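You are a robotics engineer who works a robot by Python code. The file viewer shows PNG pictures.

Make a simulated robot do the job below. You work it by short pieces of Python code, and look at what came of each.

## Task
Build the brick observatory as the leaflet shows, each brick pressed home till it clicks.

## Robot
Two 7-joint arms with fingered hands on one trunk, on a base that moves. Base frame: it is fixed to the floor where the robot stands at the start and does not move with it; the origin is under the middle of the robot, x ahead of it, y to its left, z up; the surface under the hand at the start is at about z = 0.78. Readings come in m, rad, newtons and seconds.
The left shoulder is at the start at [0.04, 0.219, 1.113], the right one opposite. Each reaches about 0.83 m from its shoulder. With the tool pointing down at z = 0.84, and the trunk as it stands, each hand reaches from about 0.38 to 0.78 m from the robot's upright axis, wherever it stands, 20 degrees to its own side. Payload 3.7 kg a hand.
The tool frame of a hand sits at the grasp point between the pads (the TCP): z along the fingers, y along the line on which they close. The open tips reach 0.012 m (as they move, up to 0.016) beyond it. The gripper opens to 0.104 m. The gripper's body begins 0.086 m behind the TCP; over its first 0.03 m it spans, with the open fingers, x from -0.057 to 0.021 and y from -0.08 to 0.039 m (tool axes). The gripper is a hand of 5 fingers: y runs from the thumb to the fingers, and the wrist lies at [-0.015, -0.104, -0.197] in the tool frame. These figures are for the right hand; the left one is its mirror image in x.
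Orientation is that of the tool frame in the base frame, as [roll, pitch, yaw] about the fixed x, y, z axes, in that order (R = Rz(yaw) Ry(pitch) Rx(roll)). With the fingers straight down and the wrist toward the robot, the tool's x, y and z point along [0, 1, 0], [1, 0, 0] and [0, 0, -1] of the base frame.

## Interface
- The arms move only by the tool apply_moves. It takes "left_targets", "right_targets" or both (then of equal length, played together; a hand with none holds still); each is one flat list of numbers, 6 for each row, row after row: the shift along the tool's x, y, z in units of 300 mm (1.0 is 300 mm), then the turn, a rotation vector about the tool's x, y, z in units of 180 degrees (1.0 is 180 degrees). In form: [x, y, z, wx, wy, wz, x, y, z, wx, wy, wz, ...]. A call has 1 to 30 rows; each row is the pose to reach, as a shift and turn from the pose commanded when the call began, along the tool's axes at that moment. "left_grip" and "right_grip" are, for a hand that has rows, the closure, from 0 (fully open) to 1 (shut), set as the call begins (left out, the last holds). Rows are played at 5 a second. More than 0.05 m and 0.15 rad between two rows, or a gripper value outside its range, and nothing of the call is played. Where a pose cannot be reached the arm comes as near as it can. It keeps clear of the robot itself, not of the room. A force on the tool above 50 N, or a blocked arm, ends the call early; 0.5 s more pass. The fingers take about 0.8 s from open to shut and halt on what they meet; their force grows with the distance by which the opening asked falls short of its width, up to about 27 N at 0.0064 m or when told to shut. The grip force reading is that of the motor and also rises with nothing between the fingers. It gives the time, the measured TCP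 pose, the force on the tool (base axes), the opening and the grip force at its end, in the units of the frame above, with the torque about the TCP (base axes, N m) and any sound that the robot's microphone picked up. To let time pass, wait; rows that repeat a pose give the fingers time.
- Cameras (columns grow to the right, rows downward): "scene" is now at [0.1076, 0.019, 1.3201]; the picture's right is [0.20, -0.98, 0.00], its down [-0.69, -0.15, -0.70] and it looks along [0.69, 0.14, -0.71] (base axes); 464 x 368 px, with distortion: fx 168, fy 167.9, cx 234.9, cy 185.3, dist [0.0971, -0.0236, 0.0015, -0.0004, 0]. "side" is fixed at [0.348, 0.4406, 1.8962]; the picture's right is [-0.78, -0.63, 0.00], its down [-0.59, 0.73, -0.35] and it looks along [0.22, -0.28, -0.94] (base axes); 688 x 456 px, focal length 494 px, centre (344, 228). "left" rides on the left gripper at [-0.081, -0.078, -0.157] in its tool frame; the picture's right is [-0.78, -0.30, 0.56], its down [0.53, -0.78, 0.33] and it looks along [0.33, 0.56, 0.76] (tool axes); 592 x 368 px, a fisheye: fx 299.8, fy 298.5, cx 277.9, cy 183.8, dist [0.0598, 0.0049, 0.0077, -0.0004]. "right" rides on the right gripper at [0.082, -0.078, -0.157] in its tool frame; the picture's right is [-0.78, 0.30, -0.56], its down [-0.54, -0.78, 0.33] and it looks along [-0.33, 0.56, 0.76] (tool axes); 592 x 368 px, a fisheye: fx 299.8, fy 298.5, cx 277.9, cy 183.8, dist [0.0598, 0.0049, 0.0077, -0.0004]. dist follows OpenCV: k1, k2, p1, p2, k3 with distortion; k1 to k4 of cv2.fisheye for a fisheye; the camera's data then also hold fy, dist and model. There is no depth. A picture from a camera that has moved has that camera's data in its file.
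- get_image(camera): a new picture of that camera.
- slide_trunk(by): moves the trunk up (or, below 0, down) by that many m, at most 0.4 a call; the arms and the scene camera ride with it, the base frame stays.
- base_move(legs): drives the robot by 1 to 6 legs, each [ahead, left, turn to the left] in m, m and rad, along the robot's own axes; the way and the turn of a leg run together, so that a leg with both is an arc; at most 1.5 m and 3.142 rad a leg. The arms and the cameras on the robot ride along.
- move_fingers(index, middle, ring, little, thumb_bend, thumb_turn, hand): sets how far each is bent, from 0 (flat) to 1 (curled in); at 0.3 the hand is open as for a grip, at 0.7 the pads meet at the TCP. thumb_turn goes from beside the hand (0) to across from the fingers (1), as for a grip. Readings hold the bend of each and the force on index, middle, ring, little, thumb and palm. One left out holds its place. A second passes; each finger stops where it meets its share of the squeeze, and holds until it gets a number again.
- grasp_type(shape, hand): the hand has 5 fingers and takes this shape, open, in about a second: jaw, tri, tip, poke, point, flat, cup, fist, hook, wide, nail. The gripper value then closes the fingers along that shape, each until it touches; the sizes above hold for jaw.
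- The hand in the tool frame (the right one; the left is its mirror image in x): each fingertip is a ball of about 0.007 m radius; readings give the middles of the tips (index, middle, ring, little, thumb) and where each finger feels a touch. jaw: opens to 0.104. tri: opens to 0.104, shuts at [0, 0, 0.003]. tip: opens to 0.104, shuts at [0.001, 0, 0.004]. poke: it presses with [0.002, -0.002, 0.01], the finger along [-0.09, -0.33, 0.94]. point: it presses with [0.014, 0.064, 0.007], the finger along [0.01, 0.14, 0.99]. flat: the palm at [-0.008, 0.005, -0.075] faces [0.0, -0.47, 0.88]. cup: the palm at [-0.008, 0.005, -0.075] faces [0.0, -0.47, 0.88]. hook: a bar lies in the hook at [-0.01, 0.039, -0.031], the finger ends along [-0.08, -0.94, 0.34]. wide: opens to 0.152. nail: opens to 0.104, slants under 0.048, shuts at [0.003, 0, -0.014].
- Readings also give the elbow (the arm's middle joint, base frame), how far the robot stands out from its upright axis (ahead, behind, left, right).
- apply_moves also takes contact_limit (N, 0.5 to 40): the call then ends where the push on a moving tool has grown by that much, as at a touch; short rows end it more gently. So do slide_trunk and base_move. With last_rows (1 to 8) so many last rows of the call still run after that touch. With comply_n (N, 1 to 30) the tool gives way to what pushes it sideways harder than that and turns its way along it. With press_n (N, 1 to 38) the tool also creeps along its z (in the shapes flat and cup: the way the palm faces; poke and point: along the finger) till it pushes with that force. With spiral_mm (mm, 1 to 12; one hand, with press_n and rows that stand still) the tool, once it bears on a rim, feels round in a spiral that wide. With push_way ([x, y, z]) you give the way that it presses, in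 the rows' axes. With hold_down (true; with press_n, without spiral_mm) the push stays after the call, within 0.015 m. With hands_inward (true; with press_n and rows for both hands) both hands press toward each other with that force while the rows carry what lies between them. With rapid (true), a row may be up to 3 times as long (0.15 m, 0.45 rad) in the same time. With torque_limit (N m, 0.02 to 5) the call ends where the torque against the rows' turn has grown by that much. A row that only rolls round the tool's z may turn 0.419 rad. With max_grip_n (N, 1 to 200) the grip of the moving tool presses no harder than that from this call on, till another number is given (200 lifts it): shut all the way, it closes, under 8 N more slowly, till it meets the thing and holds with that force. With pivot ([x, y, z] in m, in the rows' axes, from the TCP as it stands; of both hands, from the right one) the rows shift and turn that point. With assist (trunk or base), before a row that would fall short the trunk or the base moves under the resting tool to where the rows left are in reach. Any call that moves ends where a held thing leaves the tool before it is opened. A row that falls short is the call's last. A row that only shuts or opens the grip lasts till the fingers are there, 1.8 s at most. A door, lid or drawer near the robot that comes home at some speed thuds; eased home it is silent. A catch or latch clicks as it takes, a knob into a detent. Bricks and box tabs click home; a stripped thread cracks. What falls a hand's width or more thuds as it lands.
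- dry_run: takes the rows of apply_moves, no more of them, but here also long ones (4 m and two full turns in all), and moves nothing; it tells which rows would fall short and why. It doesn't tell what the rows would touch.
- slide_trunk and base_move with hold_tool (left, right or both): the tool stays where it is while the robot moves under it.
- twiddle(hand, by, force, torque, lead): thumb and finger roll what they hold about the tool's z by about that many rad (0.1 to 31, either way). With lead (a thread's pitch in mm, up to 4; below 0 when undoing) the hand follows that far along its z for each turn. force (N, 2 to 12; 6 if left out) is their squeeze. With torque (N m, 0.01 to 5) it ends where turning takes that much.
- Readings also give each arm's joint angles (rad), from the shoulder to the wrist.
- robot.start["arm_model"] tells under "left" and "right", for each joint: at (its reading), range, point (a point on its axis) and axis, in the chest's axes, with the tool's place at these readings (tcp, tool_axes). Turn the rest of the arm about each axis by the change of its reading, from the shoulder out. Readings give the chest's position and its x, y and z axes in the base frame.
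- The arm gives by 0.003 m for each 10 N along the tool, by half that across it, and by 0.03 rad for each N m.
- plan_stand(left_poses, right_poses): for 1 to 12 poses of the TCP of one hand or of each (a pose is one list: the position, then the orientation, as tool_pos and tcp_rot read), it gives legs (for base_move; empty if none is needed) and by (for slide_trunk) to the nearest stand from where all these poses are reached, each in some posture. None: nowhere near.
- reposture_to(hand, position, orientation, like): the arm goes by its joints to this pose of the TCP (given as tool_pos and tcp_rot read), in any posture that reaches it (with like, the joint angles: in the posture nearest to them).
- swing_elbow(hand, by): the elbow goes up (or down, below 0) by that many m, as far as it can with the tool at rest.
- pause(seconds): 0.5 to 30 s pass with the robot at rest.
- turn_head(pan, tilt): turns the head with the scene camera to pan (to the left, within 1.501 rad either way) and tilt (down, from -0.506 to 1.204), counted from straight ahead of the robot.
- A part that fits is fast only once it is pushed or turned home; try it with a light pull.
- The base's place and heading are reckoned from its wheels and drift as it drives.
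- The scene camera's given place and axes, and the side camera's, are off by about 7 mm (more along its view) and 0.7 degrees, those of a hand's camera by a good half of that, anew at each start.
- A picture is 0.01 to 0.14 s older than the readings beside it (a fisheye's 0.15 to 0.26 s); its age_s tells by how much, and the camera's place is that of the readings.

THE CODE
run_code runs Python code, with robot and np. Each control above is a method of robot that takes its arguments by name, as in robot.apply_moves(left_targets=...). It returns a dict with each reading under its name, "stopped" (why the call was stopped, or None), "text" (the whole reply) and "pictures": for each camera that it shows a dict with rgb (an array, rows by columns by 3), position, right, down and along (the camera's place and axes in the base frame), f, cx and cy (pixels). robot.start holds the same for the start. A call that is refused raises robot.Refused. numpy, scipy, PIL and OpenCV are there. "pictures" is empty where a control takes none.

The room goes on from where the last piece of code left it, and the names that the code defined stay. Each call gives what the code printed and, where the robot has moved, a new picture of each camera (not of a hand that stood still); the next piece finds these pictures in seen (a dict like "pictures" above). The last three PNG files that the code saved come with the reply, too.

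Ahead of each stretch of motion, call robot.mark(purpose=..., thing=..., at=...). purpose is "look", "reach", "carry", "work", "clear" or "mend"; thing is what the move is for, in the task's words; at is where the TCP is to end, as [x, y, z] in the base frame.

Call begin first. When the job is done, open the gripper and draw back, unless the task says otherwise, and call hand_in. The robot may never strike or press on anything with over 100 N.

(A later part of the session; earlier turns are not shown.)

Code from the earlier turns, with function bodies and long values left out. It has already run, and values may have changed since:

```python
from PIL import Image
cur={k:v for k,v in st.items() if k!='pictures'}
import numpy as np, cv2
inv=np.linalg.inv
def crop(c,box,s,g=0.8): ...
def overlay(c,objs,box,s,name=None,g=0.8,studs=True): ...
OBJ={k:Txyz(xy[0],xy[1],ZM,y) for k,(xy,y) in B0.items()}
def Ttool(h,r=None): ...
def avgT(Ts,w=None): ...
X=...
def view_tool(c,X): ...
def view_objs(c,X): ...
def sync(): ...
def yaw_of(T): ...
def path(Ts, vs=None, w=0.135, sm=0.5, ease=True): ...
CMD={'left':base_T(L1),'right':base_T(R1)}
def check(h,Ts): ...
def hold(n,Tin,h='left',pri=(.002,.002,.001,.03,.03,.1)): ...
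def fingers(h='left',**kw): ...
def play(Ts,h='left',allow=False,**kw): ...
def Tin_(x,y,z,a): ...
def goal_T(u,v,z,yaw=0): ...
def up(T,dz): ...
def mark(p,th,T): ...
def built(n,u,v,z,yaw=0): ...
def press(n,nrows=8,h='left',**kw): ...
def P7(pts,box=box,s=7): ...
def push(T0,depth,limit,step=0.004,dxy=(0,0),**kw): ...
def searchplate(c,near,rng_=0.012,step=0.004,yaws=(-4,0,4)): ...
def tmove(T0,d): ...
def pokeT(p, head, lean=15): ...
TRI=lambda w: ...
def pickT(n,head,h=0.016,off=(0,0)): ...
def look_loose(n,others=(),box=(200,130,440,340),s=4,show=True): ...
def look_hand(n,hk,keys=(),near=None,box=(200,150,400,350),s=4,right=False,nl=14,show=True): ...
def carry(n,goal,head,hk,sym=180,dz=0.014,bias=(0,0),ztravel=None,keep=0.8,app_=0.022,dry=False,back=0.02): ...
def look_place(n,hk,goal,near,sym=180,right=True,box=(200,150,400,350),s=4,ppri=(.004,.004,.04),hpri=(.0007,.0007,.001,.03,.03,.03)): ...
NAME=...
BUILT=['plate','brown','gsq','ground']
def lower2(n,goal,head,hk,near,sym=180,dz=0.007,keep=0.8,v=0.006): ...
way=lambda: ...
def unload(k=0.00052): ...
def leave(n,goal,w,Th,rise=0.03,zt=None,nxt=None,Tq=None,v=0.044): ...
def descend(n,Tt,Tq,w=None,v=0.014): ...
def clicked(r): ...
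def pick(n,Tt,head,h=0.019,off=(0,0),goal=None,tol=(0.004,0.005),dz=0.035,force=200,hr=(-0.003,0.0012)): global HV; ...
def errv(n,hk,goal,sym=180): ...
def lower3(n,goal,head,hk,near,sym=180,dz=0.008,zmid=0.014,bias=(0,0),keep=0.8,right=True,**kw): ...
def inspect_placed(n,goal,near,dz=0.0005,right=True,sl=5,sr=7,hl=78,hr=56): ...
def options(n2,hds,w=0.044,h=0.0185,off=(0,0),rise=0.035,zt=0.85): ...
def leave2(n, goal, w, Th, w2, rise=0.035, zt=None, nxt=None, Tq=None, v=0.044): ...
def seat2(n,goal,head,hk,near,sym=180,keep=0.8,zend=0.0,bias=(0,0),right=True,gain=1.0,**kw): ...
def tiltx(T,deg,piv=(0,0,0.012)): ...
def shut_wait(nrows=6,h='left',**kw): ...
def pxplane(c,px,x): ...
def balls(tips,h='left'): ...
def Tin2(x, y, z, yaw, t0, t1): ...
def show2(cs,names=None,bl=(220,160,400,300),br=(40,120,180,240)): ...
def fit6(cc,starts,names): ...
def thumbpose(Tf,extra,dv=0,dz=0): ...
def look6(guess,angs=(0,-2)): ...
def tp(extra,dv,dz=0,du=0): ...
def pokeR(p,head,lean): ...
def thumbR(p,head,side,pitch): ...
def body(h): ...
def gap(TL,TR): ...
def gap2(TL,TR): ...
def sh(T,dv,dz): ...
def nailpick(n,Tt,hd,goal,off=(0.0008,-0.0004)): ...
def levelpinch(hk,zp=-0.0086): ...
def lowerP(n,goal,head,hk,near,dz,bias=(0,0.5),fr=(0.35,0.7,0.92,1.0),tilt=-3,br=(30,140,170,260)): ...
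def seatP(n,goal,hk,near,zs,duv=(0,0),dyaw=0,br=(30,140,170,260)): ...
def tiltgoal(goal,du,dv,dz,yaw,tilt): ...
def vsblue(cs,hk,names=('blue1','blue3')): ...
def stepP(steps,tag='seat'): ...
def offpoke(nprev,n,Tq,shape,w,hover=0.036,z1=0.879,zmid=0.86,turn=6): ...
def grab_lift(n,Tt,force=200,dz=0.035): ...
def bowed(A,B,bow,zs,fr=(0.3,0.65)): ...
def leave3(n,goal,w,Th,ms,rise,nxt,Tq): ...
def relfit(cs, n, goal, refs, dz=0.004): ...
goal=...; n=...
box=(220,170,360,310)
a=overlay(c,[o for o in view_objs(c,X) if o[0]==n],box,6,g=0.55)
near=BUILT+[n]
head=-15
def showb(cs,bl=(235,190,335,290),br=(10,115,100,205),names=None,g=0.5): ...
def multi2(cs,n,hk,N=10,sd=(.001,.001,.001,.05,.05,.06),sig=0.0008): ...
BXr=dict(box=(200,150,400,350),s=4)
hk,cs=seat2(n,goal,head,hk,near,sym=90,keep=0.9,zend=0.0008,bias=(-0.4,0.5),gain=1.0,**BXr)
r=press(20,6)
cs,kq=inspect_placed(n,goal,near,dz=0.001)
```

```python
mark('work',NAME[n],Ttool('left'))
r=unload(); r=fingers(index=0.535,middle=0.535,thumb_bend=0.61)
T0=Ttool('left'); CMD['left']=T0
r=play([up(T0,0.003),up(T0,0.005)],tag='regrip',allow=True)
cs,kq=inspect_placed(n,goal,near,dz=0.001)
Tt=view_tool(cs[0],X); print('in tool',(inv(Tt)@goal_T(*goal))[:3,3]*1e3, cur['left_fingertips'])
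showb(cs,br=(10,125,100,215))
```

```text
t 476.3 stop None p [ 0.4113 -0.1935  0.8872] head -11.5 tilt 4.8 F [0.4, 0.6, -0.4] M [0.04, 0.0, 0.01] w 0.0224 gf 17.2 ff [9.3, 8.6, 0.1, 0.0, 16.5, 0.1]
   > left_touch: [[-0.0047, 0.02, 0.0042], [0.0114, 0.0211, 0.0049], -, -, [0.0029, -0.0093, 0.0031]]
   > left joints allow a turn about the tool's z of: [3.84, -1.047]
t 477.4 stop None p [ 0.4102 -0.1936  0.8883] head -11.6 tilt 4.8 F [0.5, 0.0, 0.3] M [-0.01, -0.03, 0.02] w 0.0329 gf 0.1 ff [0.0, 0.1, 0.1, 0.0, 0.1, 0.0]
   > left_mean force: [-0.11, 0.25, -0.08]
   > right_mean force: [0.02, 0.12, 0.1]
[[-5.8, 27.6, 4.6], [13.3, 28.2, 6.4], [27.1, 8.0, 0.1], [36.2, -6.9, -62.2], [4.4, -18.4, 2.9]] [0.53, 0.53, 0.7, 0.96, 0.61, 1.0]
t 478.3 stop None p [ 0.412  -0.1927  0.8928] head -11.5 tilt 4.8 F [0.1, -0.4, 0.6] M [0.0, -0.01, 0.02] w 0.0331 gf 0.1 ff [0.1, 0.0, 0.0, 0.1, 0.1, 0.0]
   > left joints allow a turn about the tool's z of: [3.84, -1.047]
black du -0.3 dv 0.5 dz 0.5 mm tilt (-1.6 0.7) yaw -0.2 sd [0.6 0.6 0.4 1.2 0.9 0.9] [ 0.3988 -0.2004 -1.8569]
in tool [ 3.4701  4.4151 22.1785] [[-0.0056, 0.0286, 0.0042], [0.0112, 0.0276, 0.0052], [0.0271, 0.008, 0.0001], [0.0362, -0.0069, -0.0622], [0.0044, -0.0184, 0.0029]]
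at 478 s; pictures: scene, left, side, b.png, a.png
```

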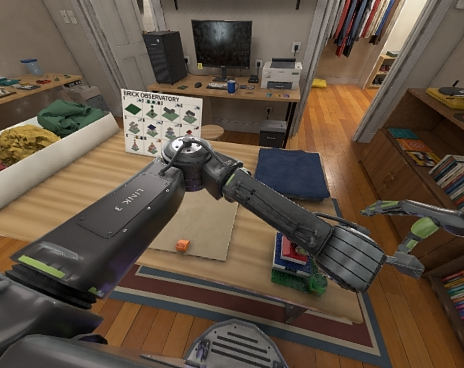

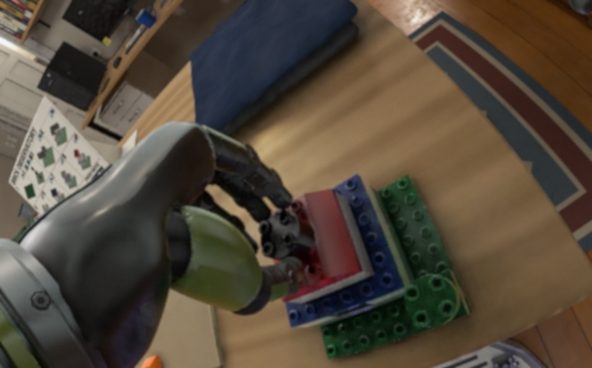

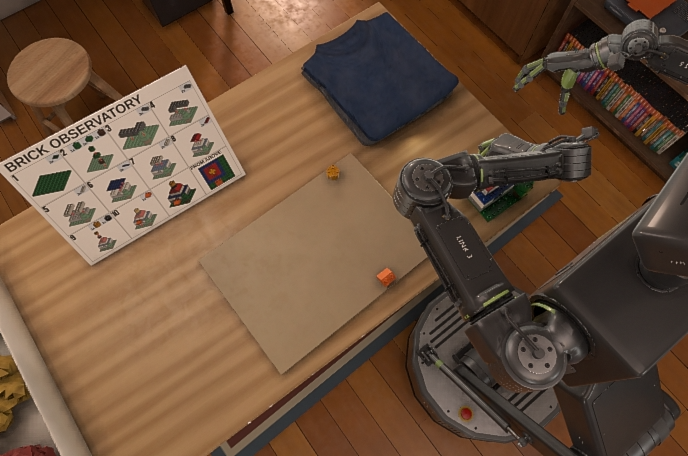

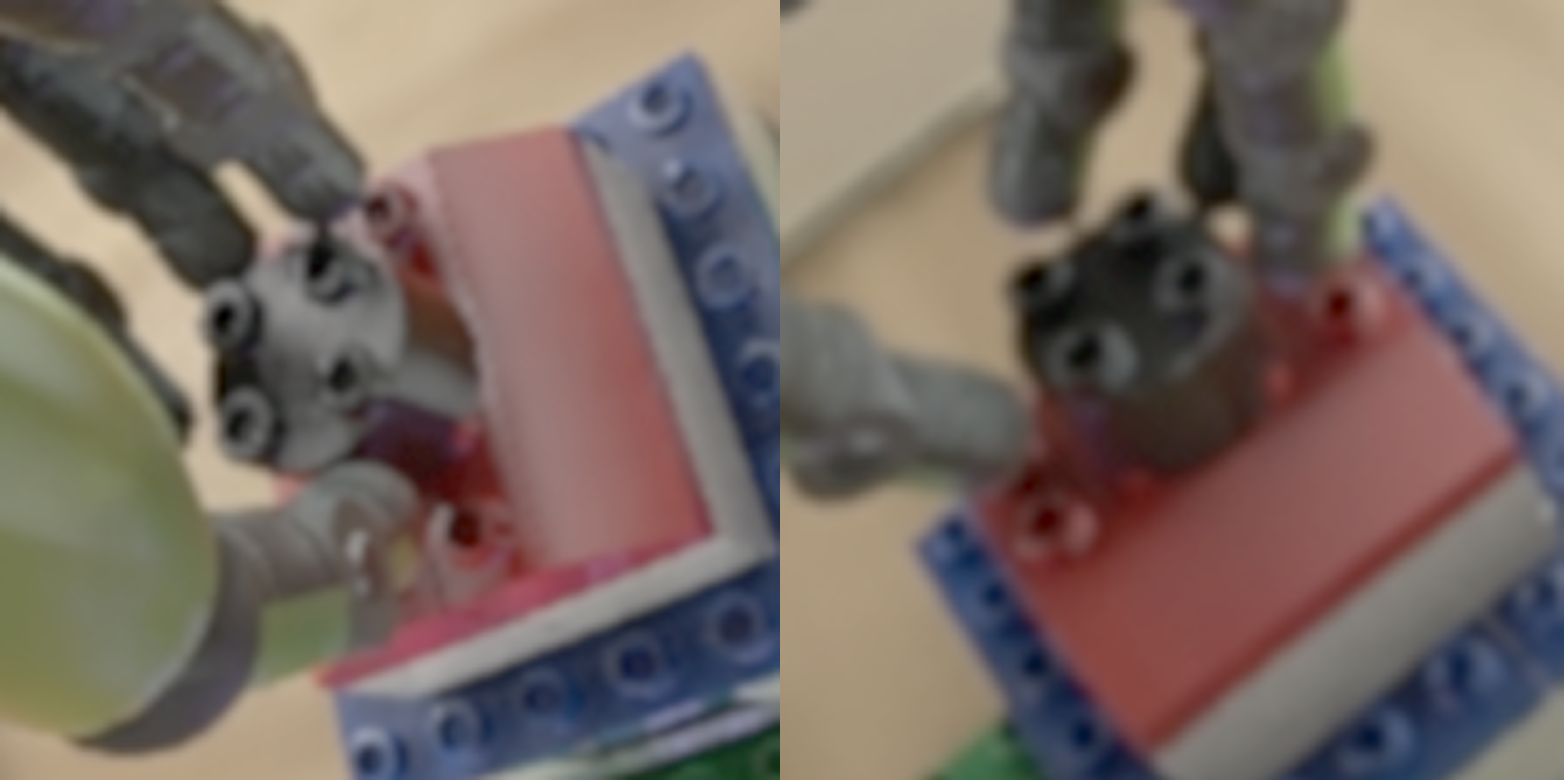

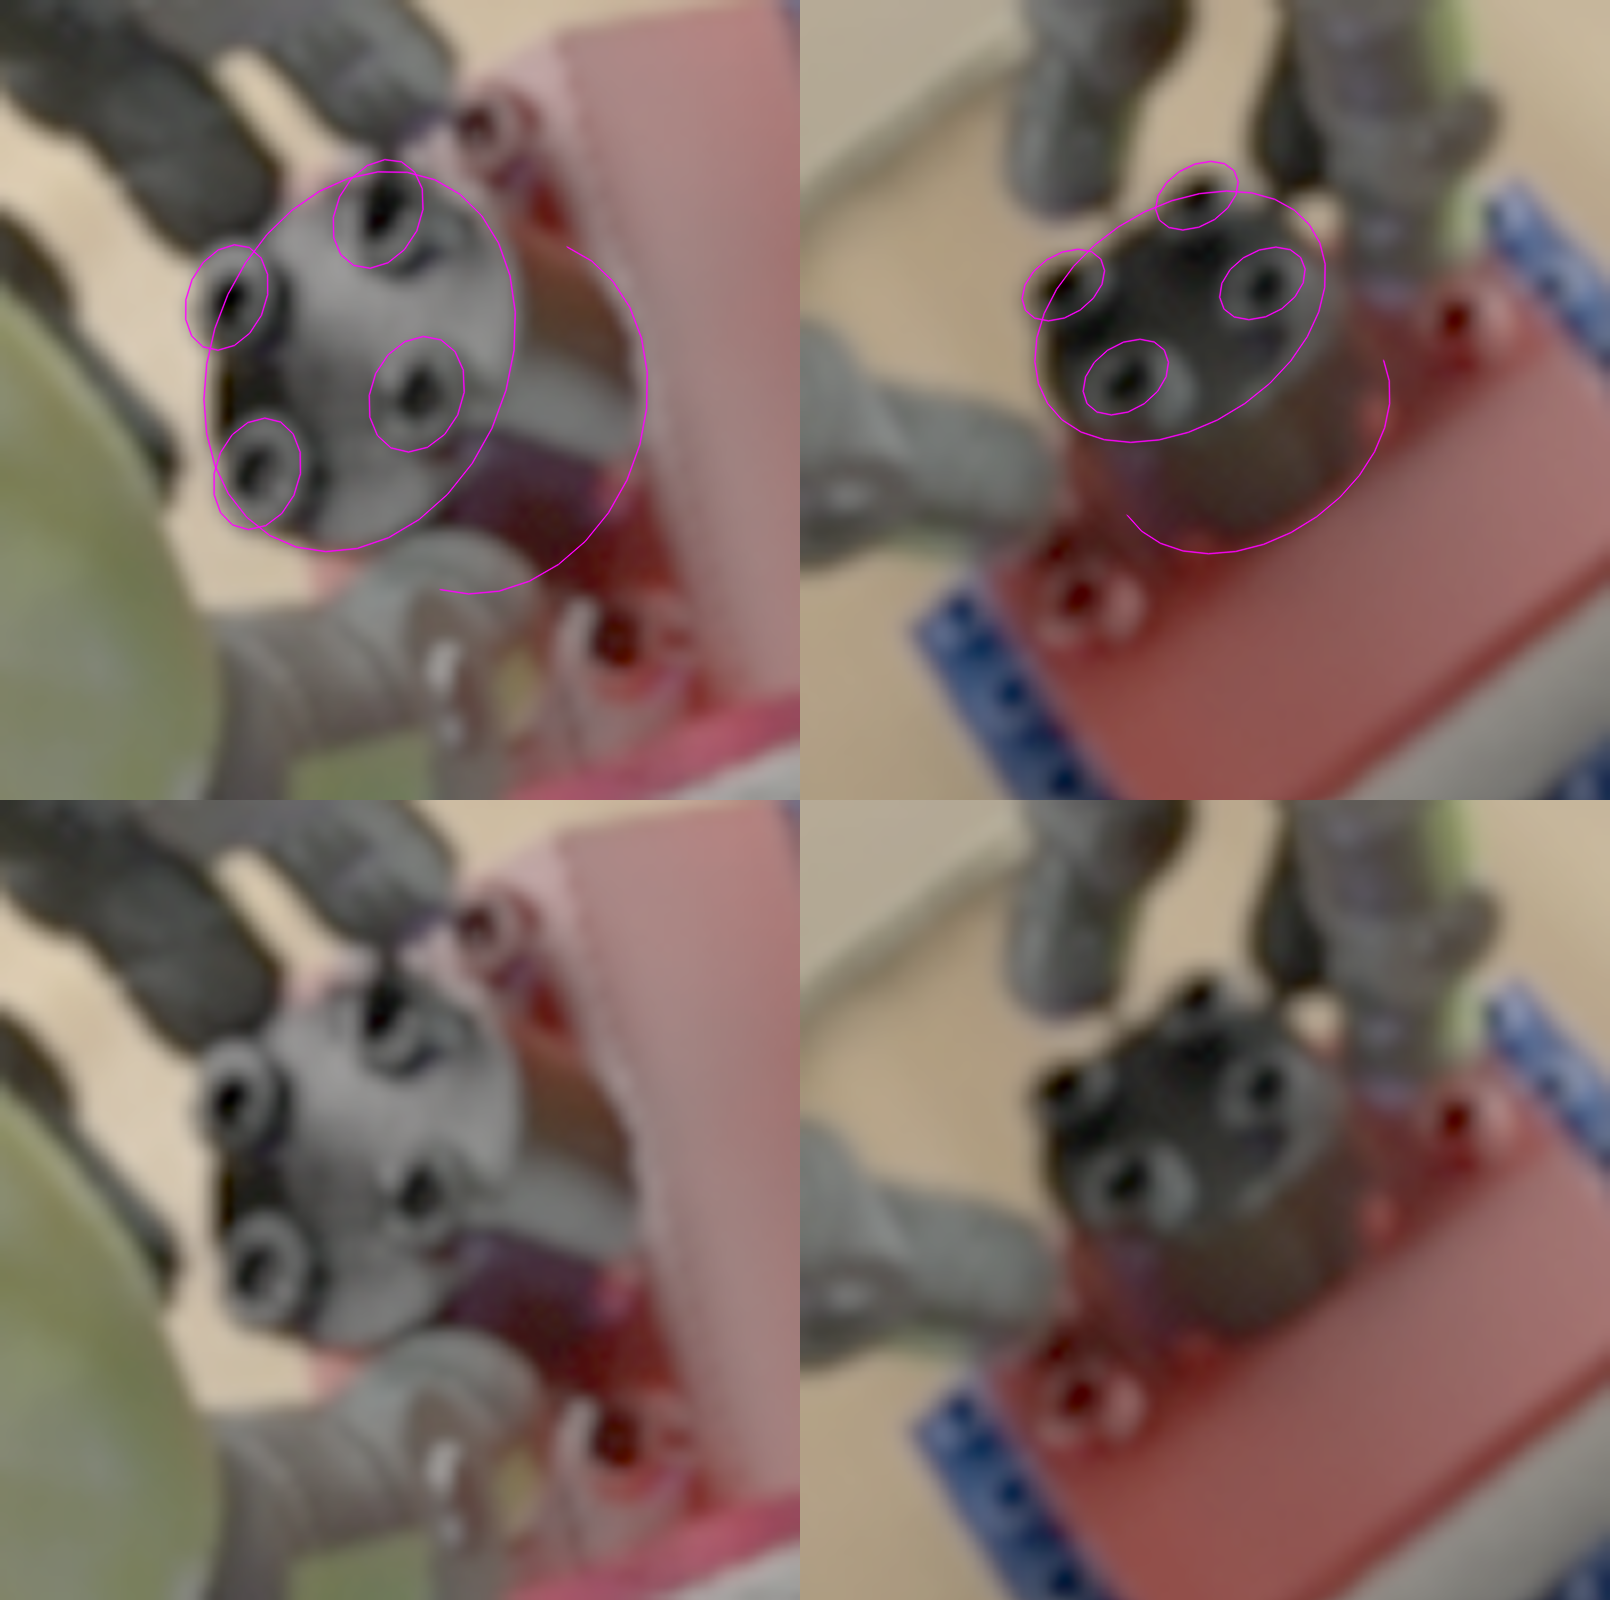

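```python
r=fingers(index=0.615,middle=0.615,thumb_bend=0.70)
if r['left_finger forces'][4]>8:
    r=press(26,7); print(r.get('left_touch'),r['left_fingertips'])
cs,kq=inspect_placed(n,goal,near,dz=0.0005)
showb(cs,br=(10,125,100,215))
```

```text
t 479.3 stop None p [ 0.412  -0.1919  0.8956] head -11.5 tilt 4.7 F [-1.8, 1.0, 4.9] M [0.04, -0.03, -0.04] w 0.0236 gf 16.5 ff [7.1, 8.8, 0.0, 0.0, 17.2, 0.0]
   > left_mean force: [0.07, 0.15, 3.26]
   > left_touch: [[-0.0042, 0.0199, 0.0068], [0.0101, 0.0205, 0.0086], -, -, [0.0029, -0.0091, 0.0059]]
   > right_mean force: [-0.32, 0.05, -0.2]
[[-5.9, 23.3, 5.8], [10.1, 26.3, 7.0], [27.1, 8.0, 0.1], [36.2, -6.9, -62.2], [2.5, -14.5, 4.9]] [0.55, 0.54, 0.7, 0.96, 0.7, 1.0]
t 481.4 stop stopped in row 7 (left hand): the held thing left the tool; the commanded pose is now the measured one p [ 0.4144 -0.1935  0.8888] head -11.4 tilt 5.0 F [-0.2, -0.6, 2.4] M [-0.02, 0.01, -0.02] w 0.024 gf 15.3 ff [7.8, 8.0, 0.1, 0.0, 14.4, 0.0]
   > left_mean force: [-1.79, 1.6, 18.7]
   > left_touch: [[-0.0042, 0.0187, 0.006], [0.0096, 0.0193, 0.0058], -, -, [0.0014, -0.0115, 0.0044]]
   > right_mean force: [-0.1, -0.07, -0.3]
   > left joints allow a turn about the tool's z of: [3.84, -1.047]
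   > heard: click
   > stopped in row 7 (left hand): the held thing left the tool; the commanded pose is now the measured one
[[-0.0042, 0.0187, 0.006], [0.0096, 0.0193, 0.0058], None, None, [0.0014, -0.0115, 0.0044]] [[-0.0056, 0.0229, 0.0065], [0.0108, 0.0239, 0.0057], [0.0271, 0.008, 0.0001], [0.0362, -0.0069, -0.0622], [0.0006, -0.0155, 0.0033]]
black du 0.1 dv 1.0 dz 0.6 mm tilt (0.6 0.5) yaw 1.3 sd [0.6 0.6 0.5 1.3 0.9 0.8] [ 0.4004 -0.2021 -1.7931]
at 481 s; pictures: scene, left, side, b.png, a.png
```

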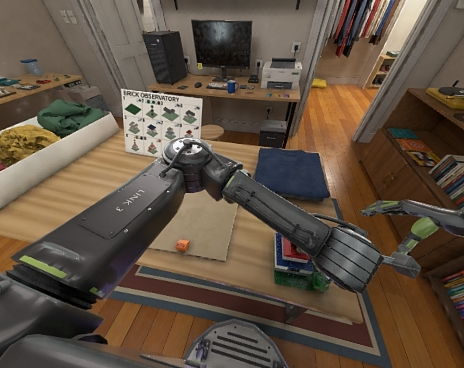

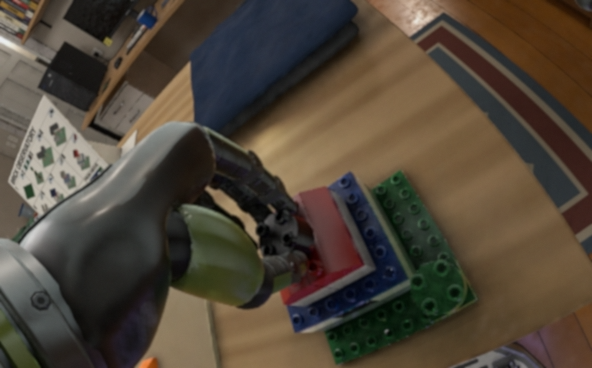

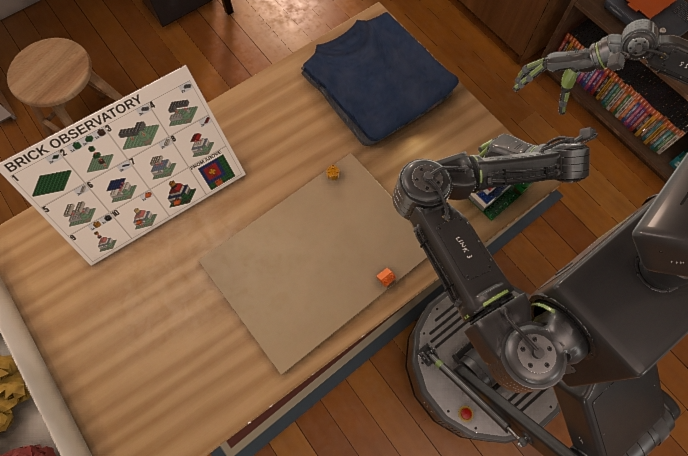

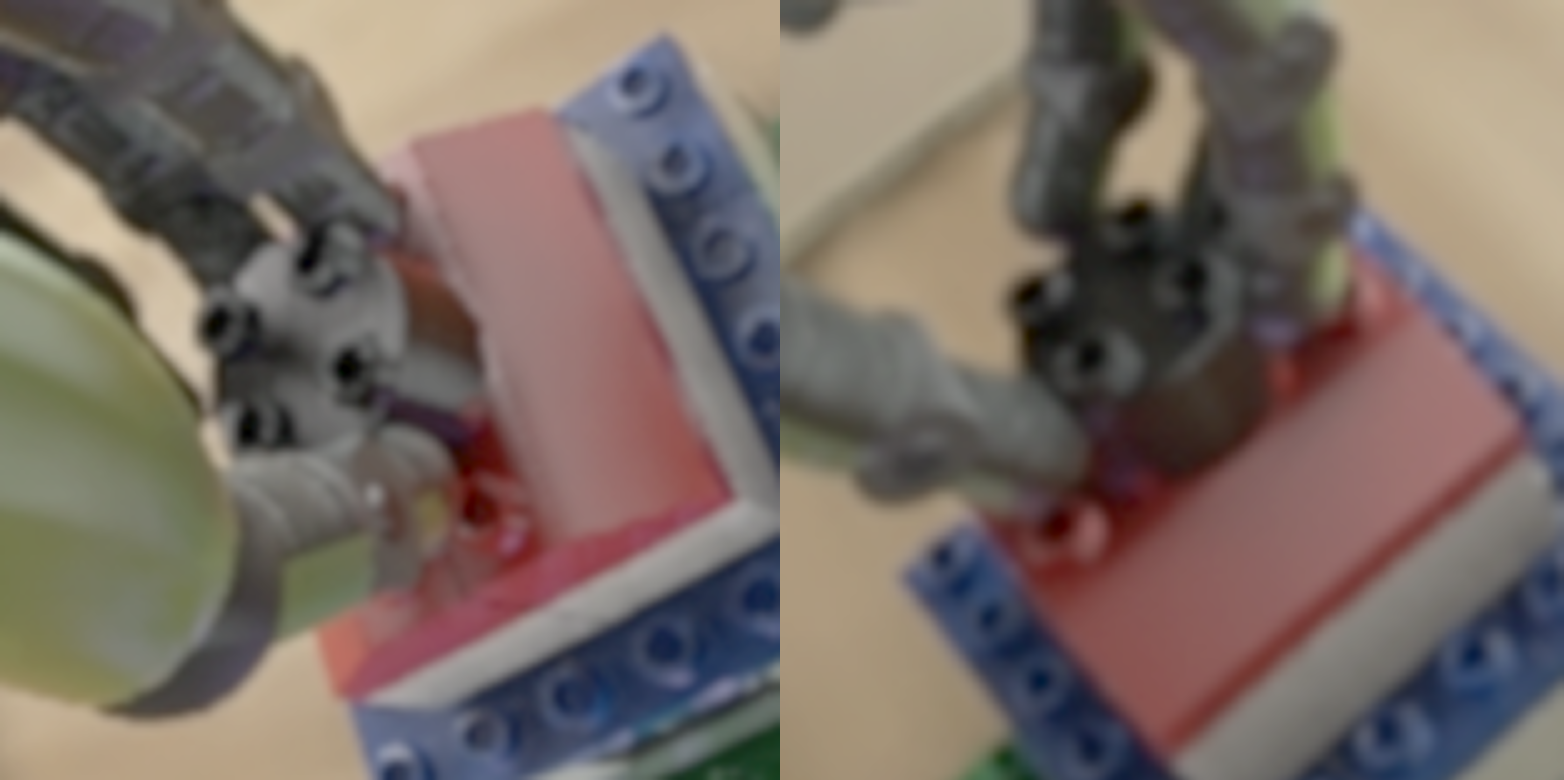

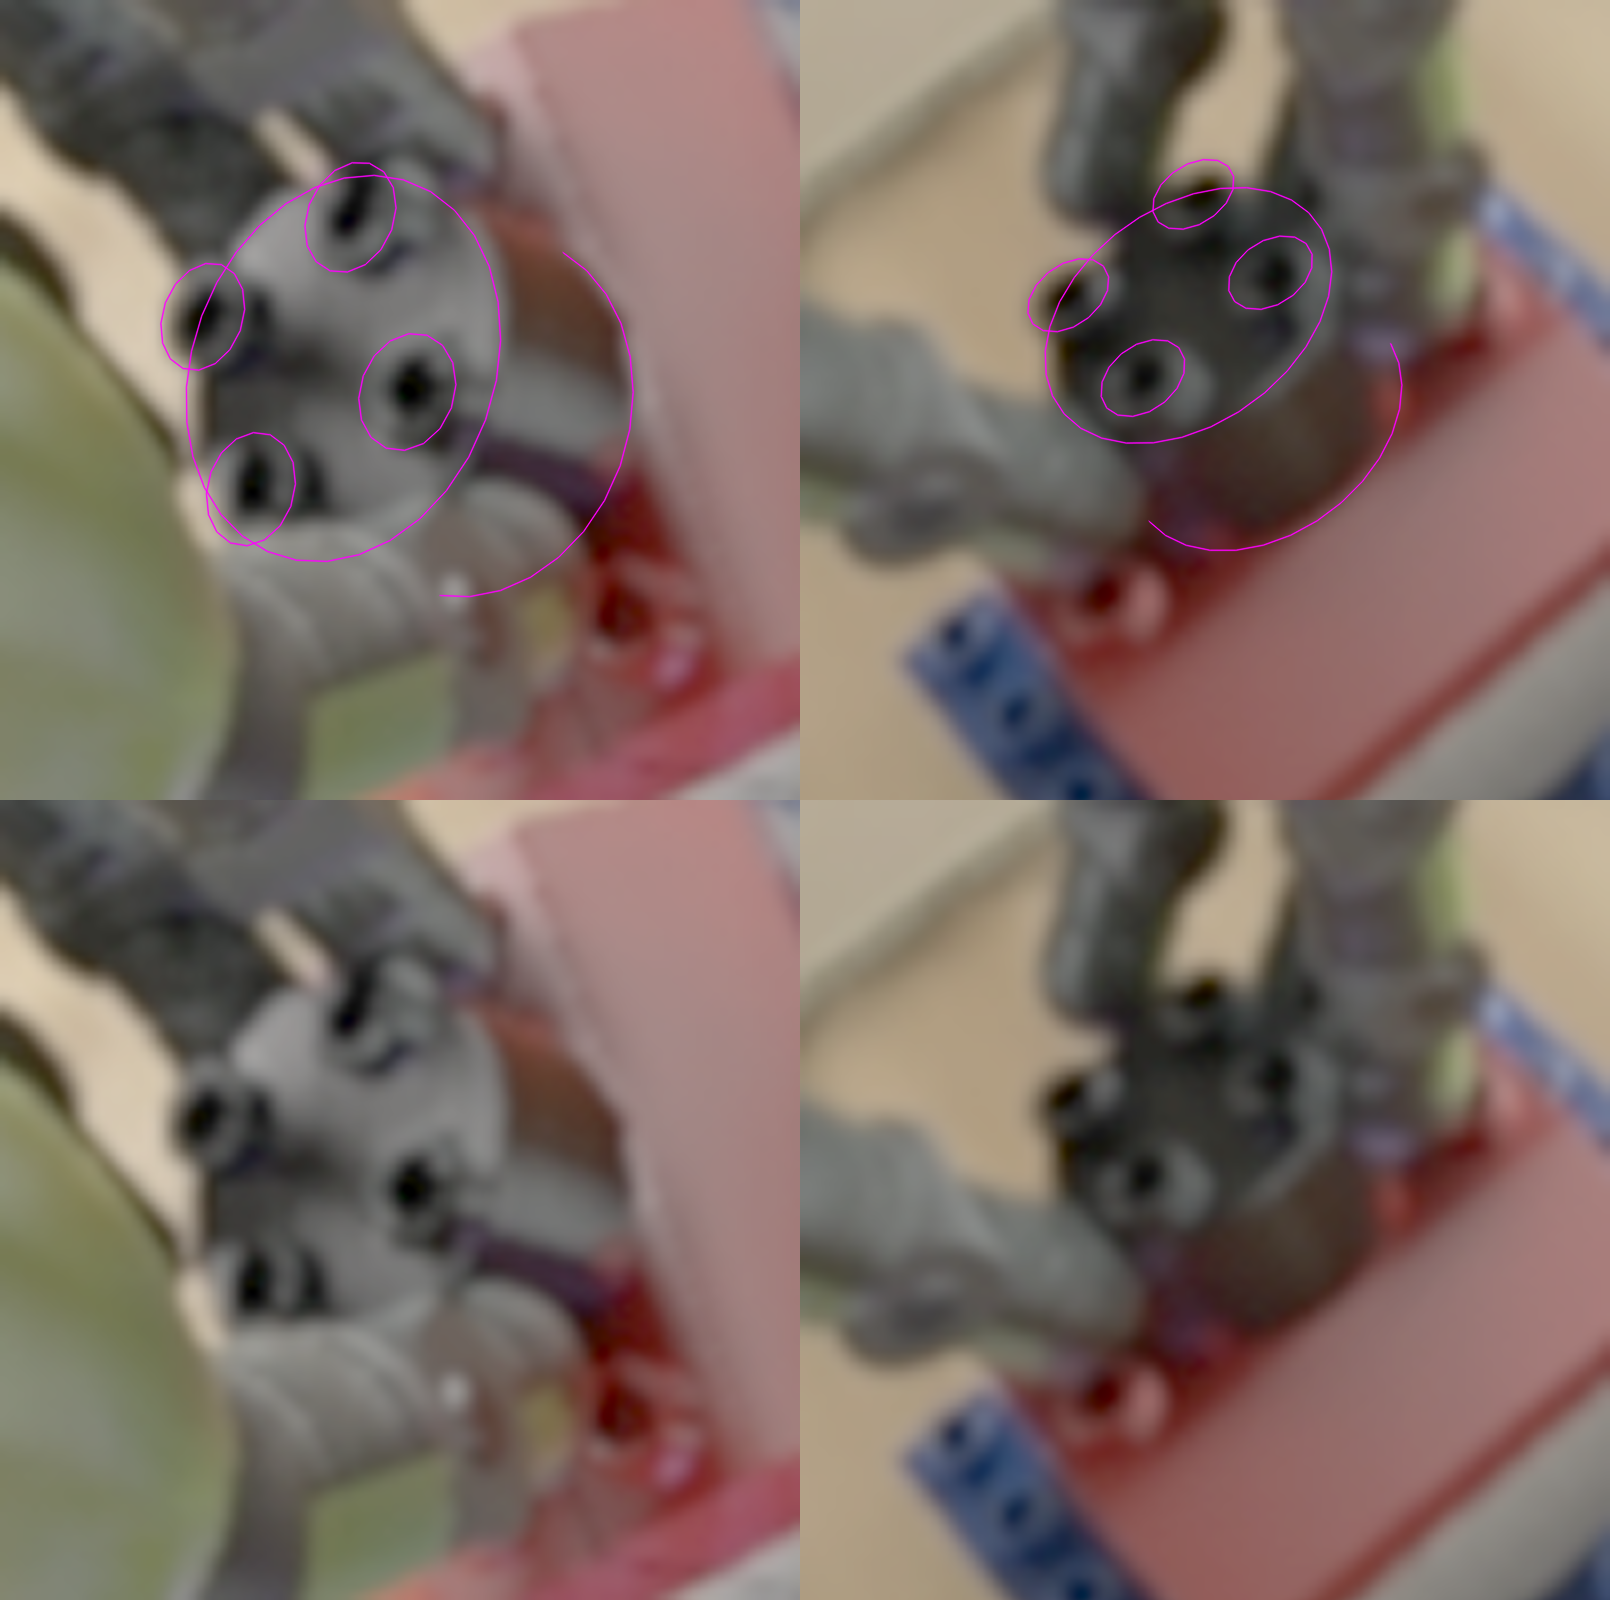

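```python
built(n,*goal); BUILT.append(n); sync()
print(OBJ['yellow'][:3,3],yaw_of(OBJ['yellow']))
nprev=n; n='yellow'; goal=(3,5,0.1024,0)
hy=(yaw_of(OBJ[n])+45)%90-45
Tq=pickT(n,hy,h=0.0165,off=(0.0026,0.003)); Th=up(Tq,0.034)
T0=Ttool('left'); T1=up(T0,0.028)
mid=avgT([T1,Th],[0.75,0.25]); mid[2,3]=T1[2,3]+0.004
m2=avgT([T1,Th],[0.12,0.88]); m2[2,3]=Th[2,3]+0.015
CMD['left']=T0
P=path([T0,T1,mid,m2,Th],[0.014,0.044,0.046,0.04],sm=0.35); t=check('left',P+[Tq]); print(len(P),t)
if t.startswith('every'):
    mark('clear',NAME[nprev],T1)
    r=fingers(index=0.53,middle=0.525,thumb_bend=0.545)
    CMD['left']=Ttool('left')
    mark('reach',NAME[n],Tq); r=play(P,tag='hover',allow=True); print(r['left_fingertips'])
    c,Tt=look_loose(n)
```

```text
[0.7281 0.0151 0.7888] -5.354004149088656
13 every row is in reach
t 482.7 stop None p [ 0.4151 -0.1934  0.8876] head -11.3 tilt 5.0 F [0.0, 0.8, -0.3] M [0.03, 0.0, 0.0] w 0.0436 gf 0.0 ff [0.1, 0.0, 0.1, 0.0, 0.1, 0.0]
   > left_mean force: [-0.18, 0.14, 0.57]
   > right_mean force: [-0.04, 0.01, -0.01]
[[-5.8, 28.8, 4.0], [11.1, 30.1, 4.2], [27.1, 8.0, 0.1], [36.2, -6.9, -62.2], [5.0, -29.2, 3.1]] [0.53, 0.52, 0.7, 0.96, 0.54, 1.0]
t 485.7 stop None p [0.7219 0.0128 0.8396] head -5.7 tilt 0.1 F [-0.4, 0.3, -0.3] M [0.01, 0.01, 0.02] w 0.0435 gf 0.0 ff [0.1, 0.1, 0.0, 0.0, 0.0, 0.1]
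   > left joints allow a turn about the tool's z of: [1.92, -1.745]
[[-0.0058, 0.0288, 0.004], [0.0111, 0.0301, 0.0042], [0.0271, 0.008, 0.0001], [0.0362, -0.0069, -0.0622], [0.0053, -0.0278, 0.003]]
yellow in tool [0.0027 0.0058 0.051 ] pos [0.7279 0.015 ] yaw -6.3 chi {'yellow': 0.3}
at 486 s; pictures: scene, left, side, a.png
```

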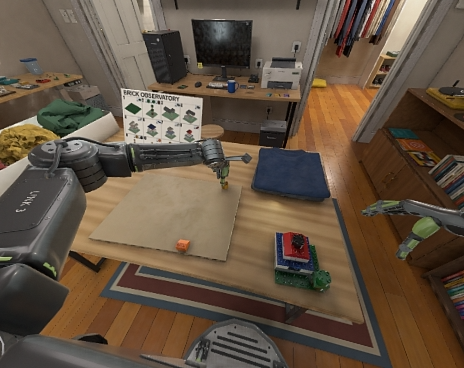

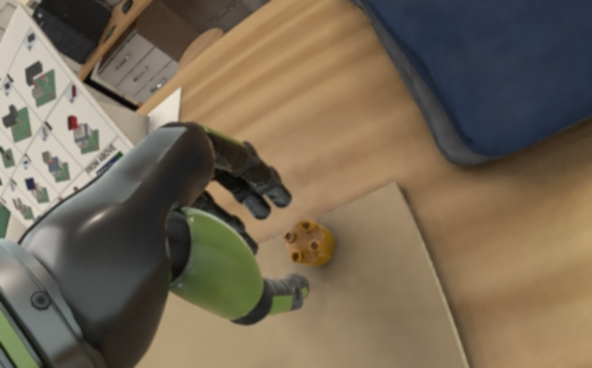

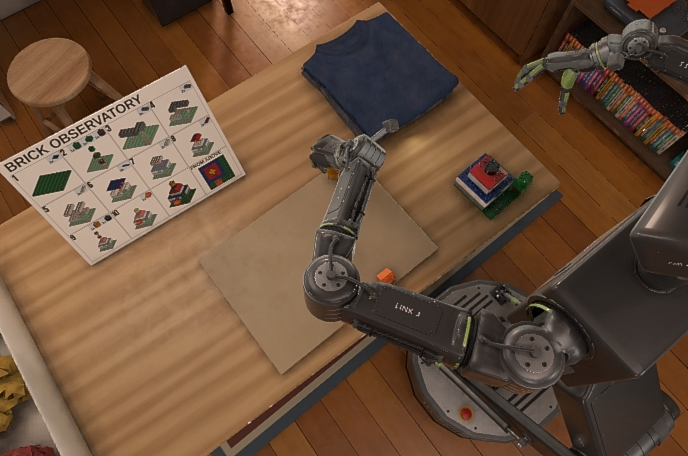

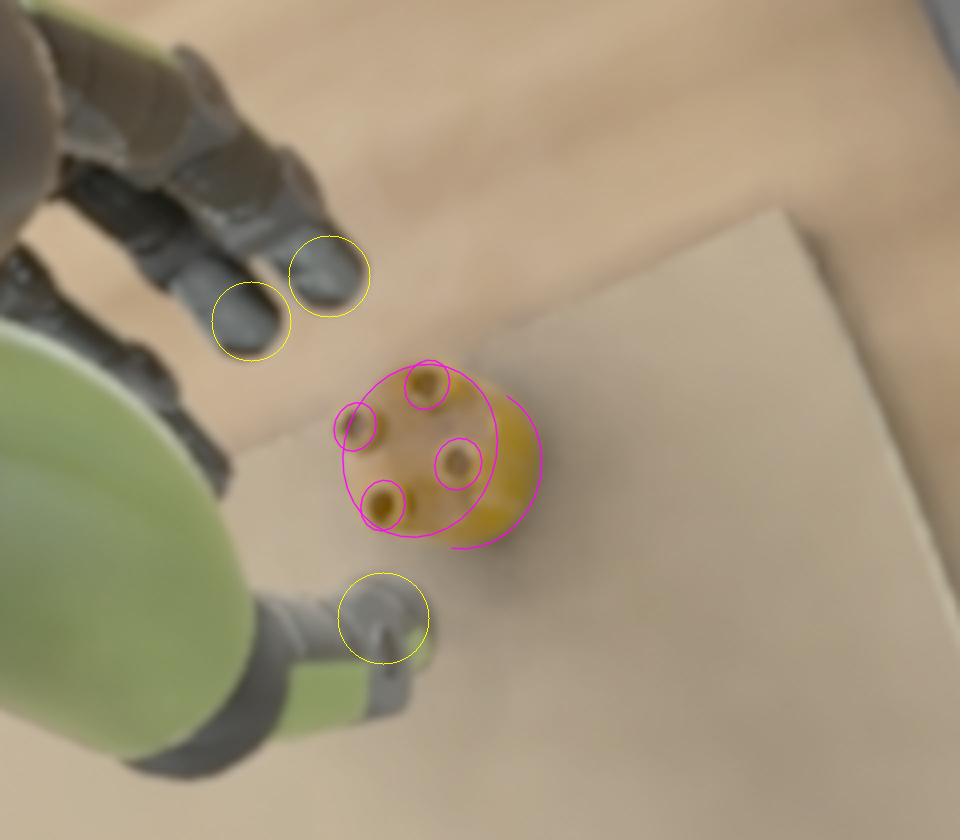

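```python
Tq=pickT(n,yaw_of(OBJ[n]),h=0.0168,off=(0.0022,0.003)); mark('reach',NAME[n],Tq)
c,Tt=descend(n,Tt,Tq); print((inv(Tt)@OBJ[n])[:3,3]*1e3,cur['left_fingertips'])
```

```text
t 487.0 stop None p [0.7267 0.0109 0.8041] head -6.1 tilt 0.2 F [0.5, 1.7, 0.5] M [-0.03, -0.02, 0.01] w 0.0435 gf 0.0 ff [0.1, 0.0, 0.0, 0.1, 0.0, 0.1]
   > left joints allow a turn about the tool's z of: [1.745, -1.571]
yellow in tool [ 0.0033 -0.0002  0.0158] pos [0.7273 0.0141] yaw -6.9 chi {'yellow': 0.4}
[ 3.3404 -0.2183 15.8307] [[-0.0058, 0.0288, 0.004], [0.0111, 0.0301, 0.0042], [0.0271, 0.008, 0.0001], [0.0362, -0.0069, -0.0622], [0.0053, -0.0278, 0.003]]
at 487 s; pictures: scene, left, side
```

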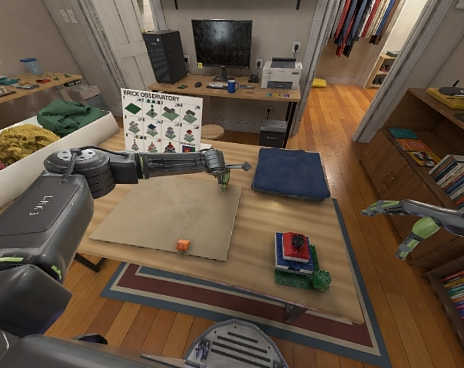

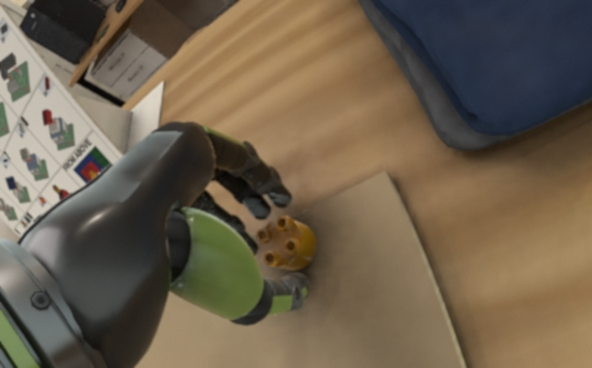

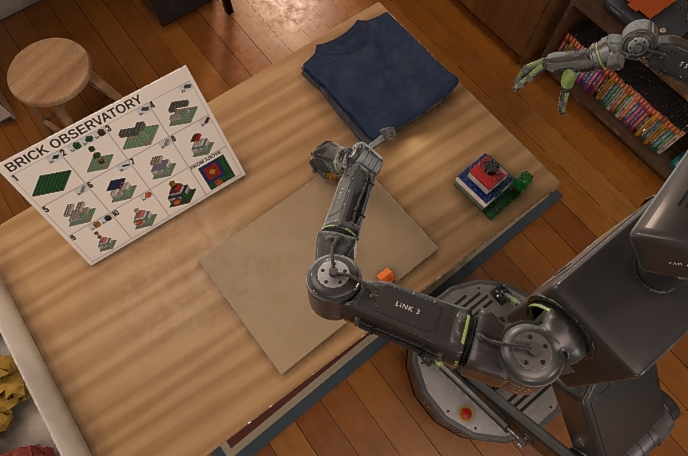

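```python
mark('carry',NAME[n],up(goal_T(*goal),0.016))
r=fingers(index=0.607,middle=0.597,ring=0.70,thumb_bend=0.68)
def circ(pts,R=0.0158):
    from scipy.optimize import least_squares
    P=np.array([p for p in pts if p is not None])[:,:2]
    return least_squares(lambda c_: np.linalg.norm(P-c_,axis=1)-R,[0.003,0.005]).x
if r['left_finger forces'][4]>6:
    T0=Ttool('left'); CMD['left']=T0
    T1=up(T0,0.045); T1[:2,3]+=[-0.006,-0.004]
    y0=yaw_of(inv(Tt)@OBJ[n])
    r=play(path([T0,T1],[0.016]),tag='lift'); cc=circ(r['left_touch'][:5]); print(cc)
    HV=[]
    hk=hold(n,Tin_(cc[0],cc[1],0.0163,y0),pri=(.0015,.0015,.001,.06,.06,.1))
    cs=look_hand(n,hk,near=[n],box=(220,170,360,310),s=6)
```

```text
t 488.2 stop None p [0.7277 0.0124 0.8071] head -6.1 tilt 0.2 F [0.6, 0.7, 2.7] M [0.01, 0.02, -0.01] w 0.0246 gf 17.8 ff [10.2, 9.1, 0.0, 0.0, 17.4, 0.0]
   > left_mean force: [-0.18, 0.35, 1.03]
   > left_touch: [[-0.0038, 0.0184, 0.0055], [0.0091, 0.0188, 0.0048], -, -, [0.0013, -0.0114, 0.0046]]
   > right_mean force: [-0.07, -0.16, 0.17]
[[-5.6, 23.0, 4.9], [11.2, 22.7, 4.5], [27.1, 8.0, 0.1], [36.2, -6.9, -62.2], [1.0, -15.6, 5.3]] [0.57, 0.57, 0.7, 0.96, 0.7, 1.0]
t 489.5 stop None p [0.7198 0.0078 0.8487] head -6.1 tilt 0.2 F [0.0, -0.2, 1.1] M [0.0, -0.01, -0.01] w 0.0244 gf 18.0 ff [10.1, 8.9, 0.0, 0.1, 17.4, 0.1]
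   > left_touch: [[-0.0049, 0.0181, 0.0041], [0.0089, 0.0178, 0.005], -, -, [-0.0021, -0.012, 0.0044]]
   > left joints allow a turn about the tool's z of: [1.92, -1.745]
[0.0016 0.0036]
in hand [ 0.9  4.1 15.5] yaw 87.4 tilt [1.1 0.6] sd [0.5 0.5 0.7] chi {'yellow': 0.5}
at 490 s; pictures: scene, left, side, a.png
```

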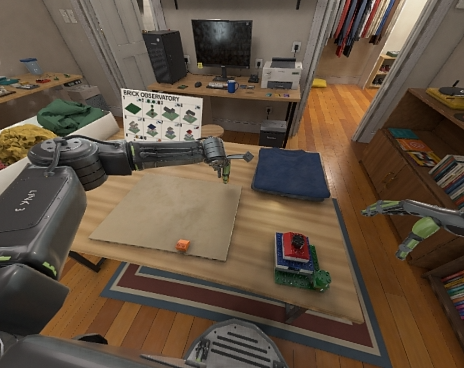

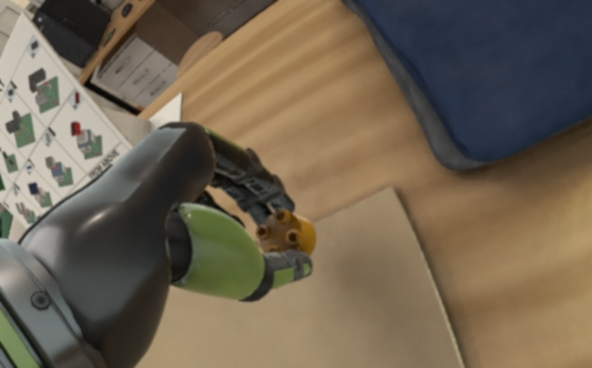

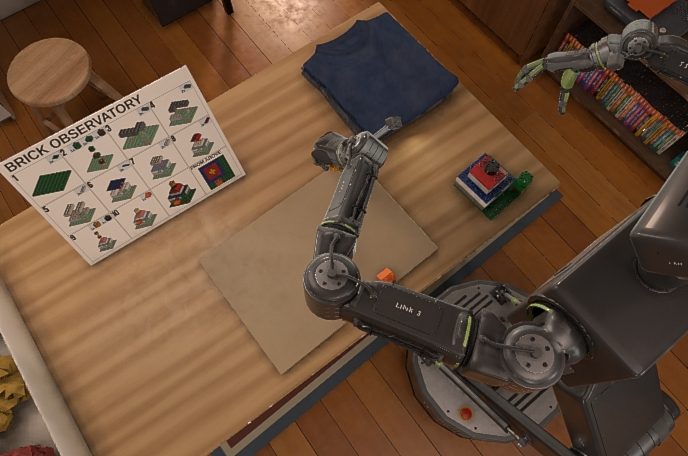

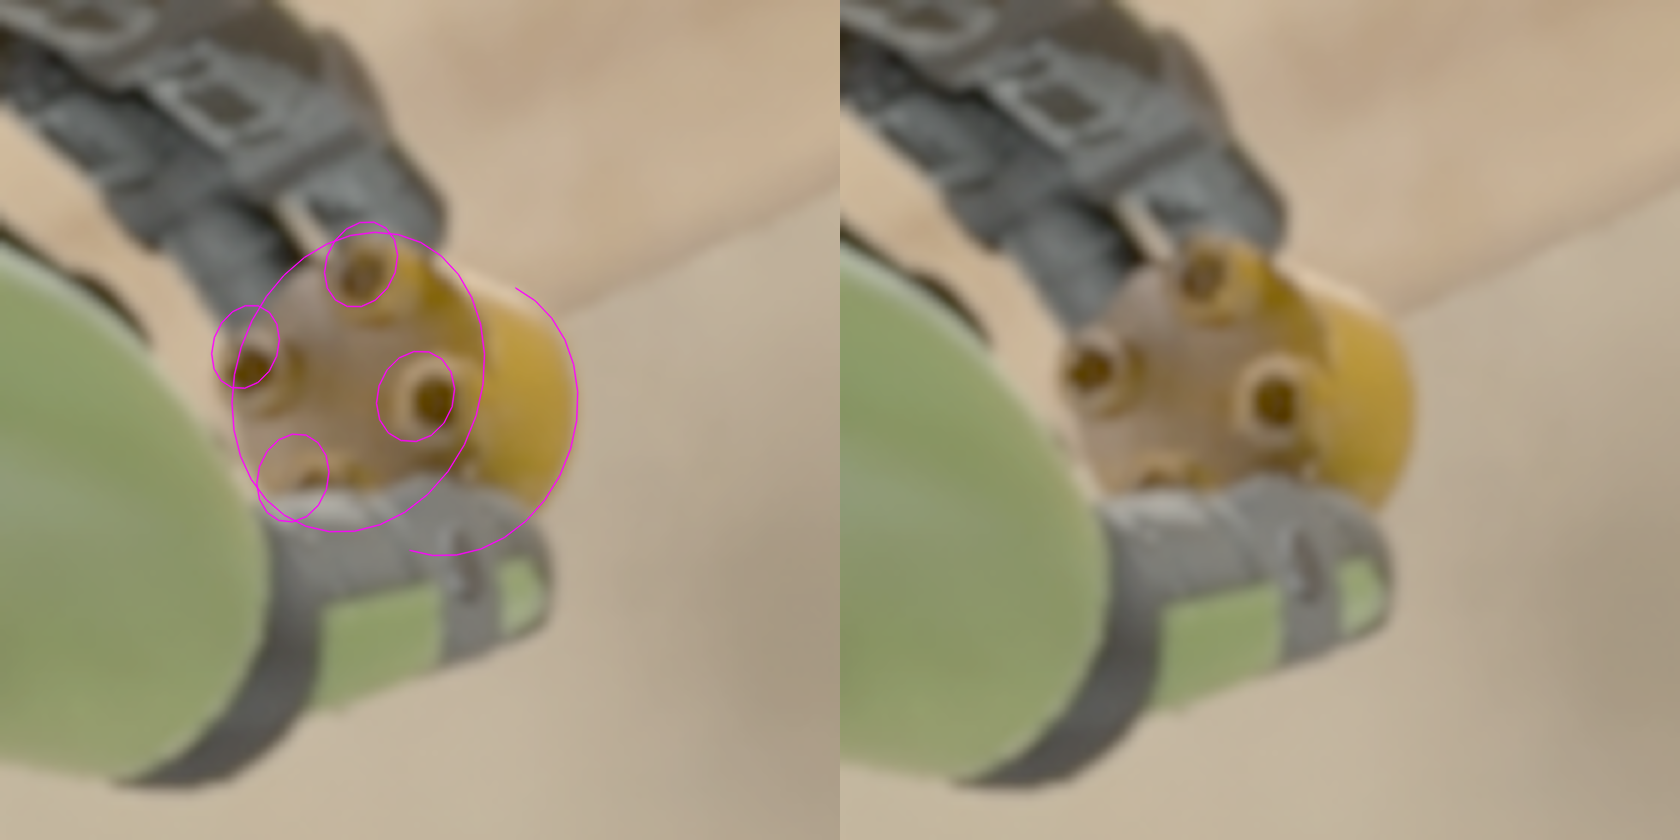

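```python
hk=hold(n,Tin2(0.9,3.6,16.5,80,0,0),pri=(.0015,.0015,.0012,.08,.08,.2))
multi2(cs,n,hk,N=12,sd=(.001,.001,.001,.06,.06,.1))
c=cs[0]; box=(220,170,360,310)
a=overlay(c,[o for o in view_objs(c,X) if o[0]==n],box,6,g=0.55); Image.fromarray(np.hstack([a,crop(c,box,6,0.55)])).save('a.png')
```

```text
code183:5: RuntimeWarning: invalid value encountered in divide
  a=T[:3,2]; ax=np.cross(a,zax); T[:3,:3]=Rot.from_rotvec(ax/np.linalg.norm(ax)*np.arcsin(np.linalg.norm(ax))).as_matrix()@T[:3,:3]; return T
numpy/linalg/_linalg.py:2431: RuntimeWarning: invalid value encountered in det
  r = _umath_linalg.det(a, signature=signature)
Traceback (most recent call last):
  File "code282", line 1, in <module>
    hk=hold(n,Tin2(0.9,3.6,16.5,80,0,0),pri=(.0015,.0015,.0012,.08,.08,.2))
  File "code37", line 8, in hold
    k='h_%s_%d'%(n,len(X)); X[k]=Log(Tin); X0[k]=X[k].copy(); PRI[k]=list(pri); ROLE[n]=('h',k,h); return k
                                 ~~~^^^^^
numpy.linalg.LinAlgError: SVD did not converge
at 490 s; pictures: none, as the robot has not moved
```

```python
hk=hold(n,Tin2(0.9,3.6,16.5,80,0.1,0.1),pri=(.0015,.0015,.0012,.08,.08,.2))
multi2(cs,n,hk,N=12,sd=(.001,.001,.001,.06,.06,.1))
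c=cs[0]; box=(220,170,360,310)
a=overlay(c,[o for o in view_objs(c,X) if o[0]==n],box,6,g=0.55); Image.fromarray(np.hstack([a,crop(c,box,6,0.55)])).save('a.png')
```

```text
0.963 in hand [ 1.2  3.6 16.5] yaw 80.0 tilt [1.  0.3] sd [1.2 1.  1.2]
0.963 in hand [ 1.2  3.6 16.5] yaw 80.0 tilt [1.  0.3] sd [1.2 1.  1.2]
0.963 in hand [ 1.2  3.6 16.5] yaw 80.0 tilt [1.  0.3] sd [1.2 1.  1.2]
0.963 in hand [ 1.2  3.6 16.5] yaw 80.0 tilt [1.  0.3] sd [1.2 1.  1.2]
0.963 in hand [ 1.2  3.6 16.5] yaw 80.0 tilt [1.  0.3] sd [1.2 1.  1.2]
at 490 s; pictures: a.png
```

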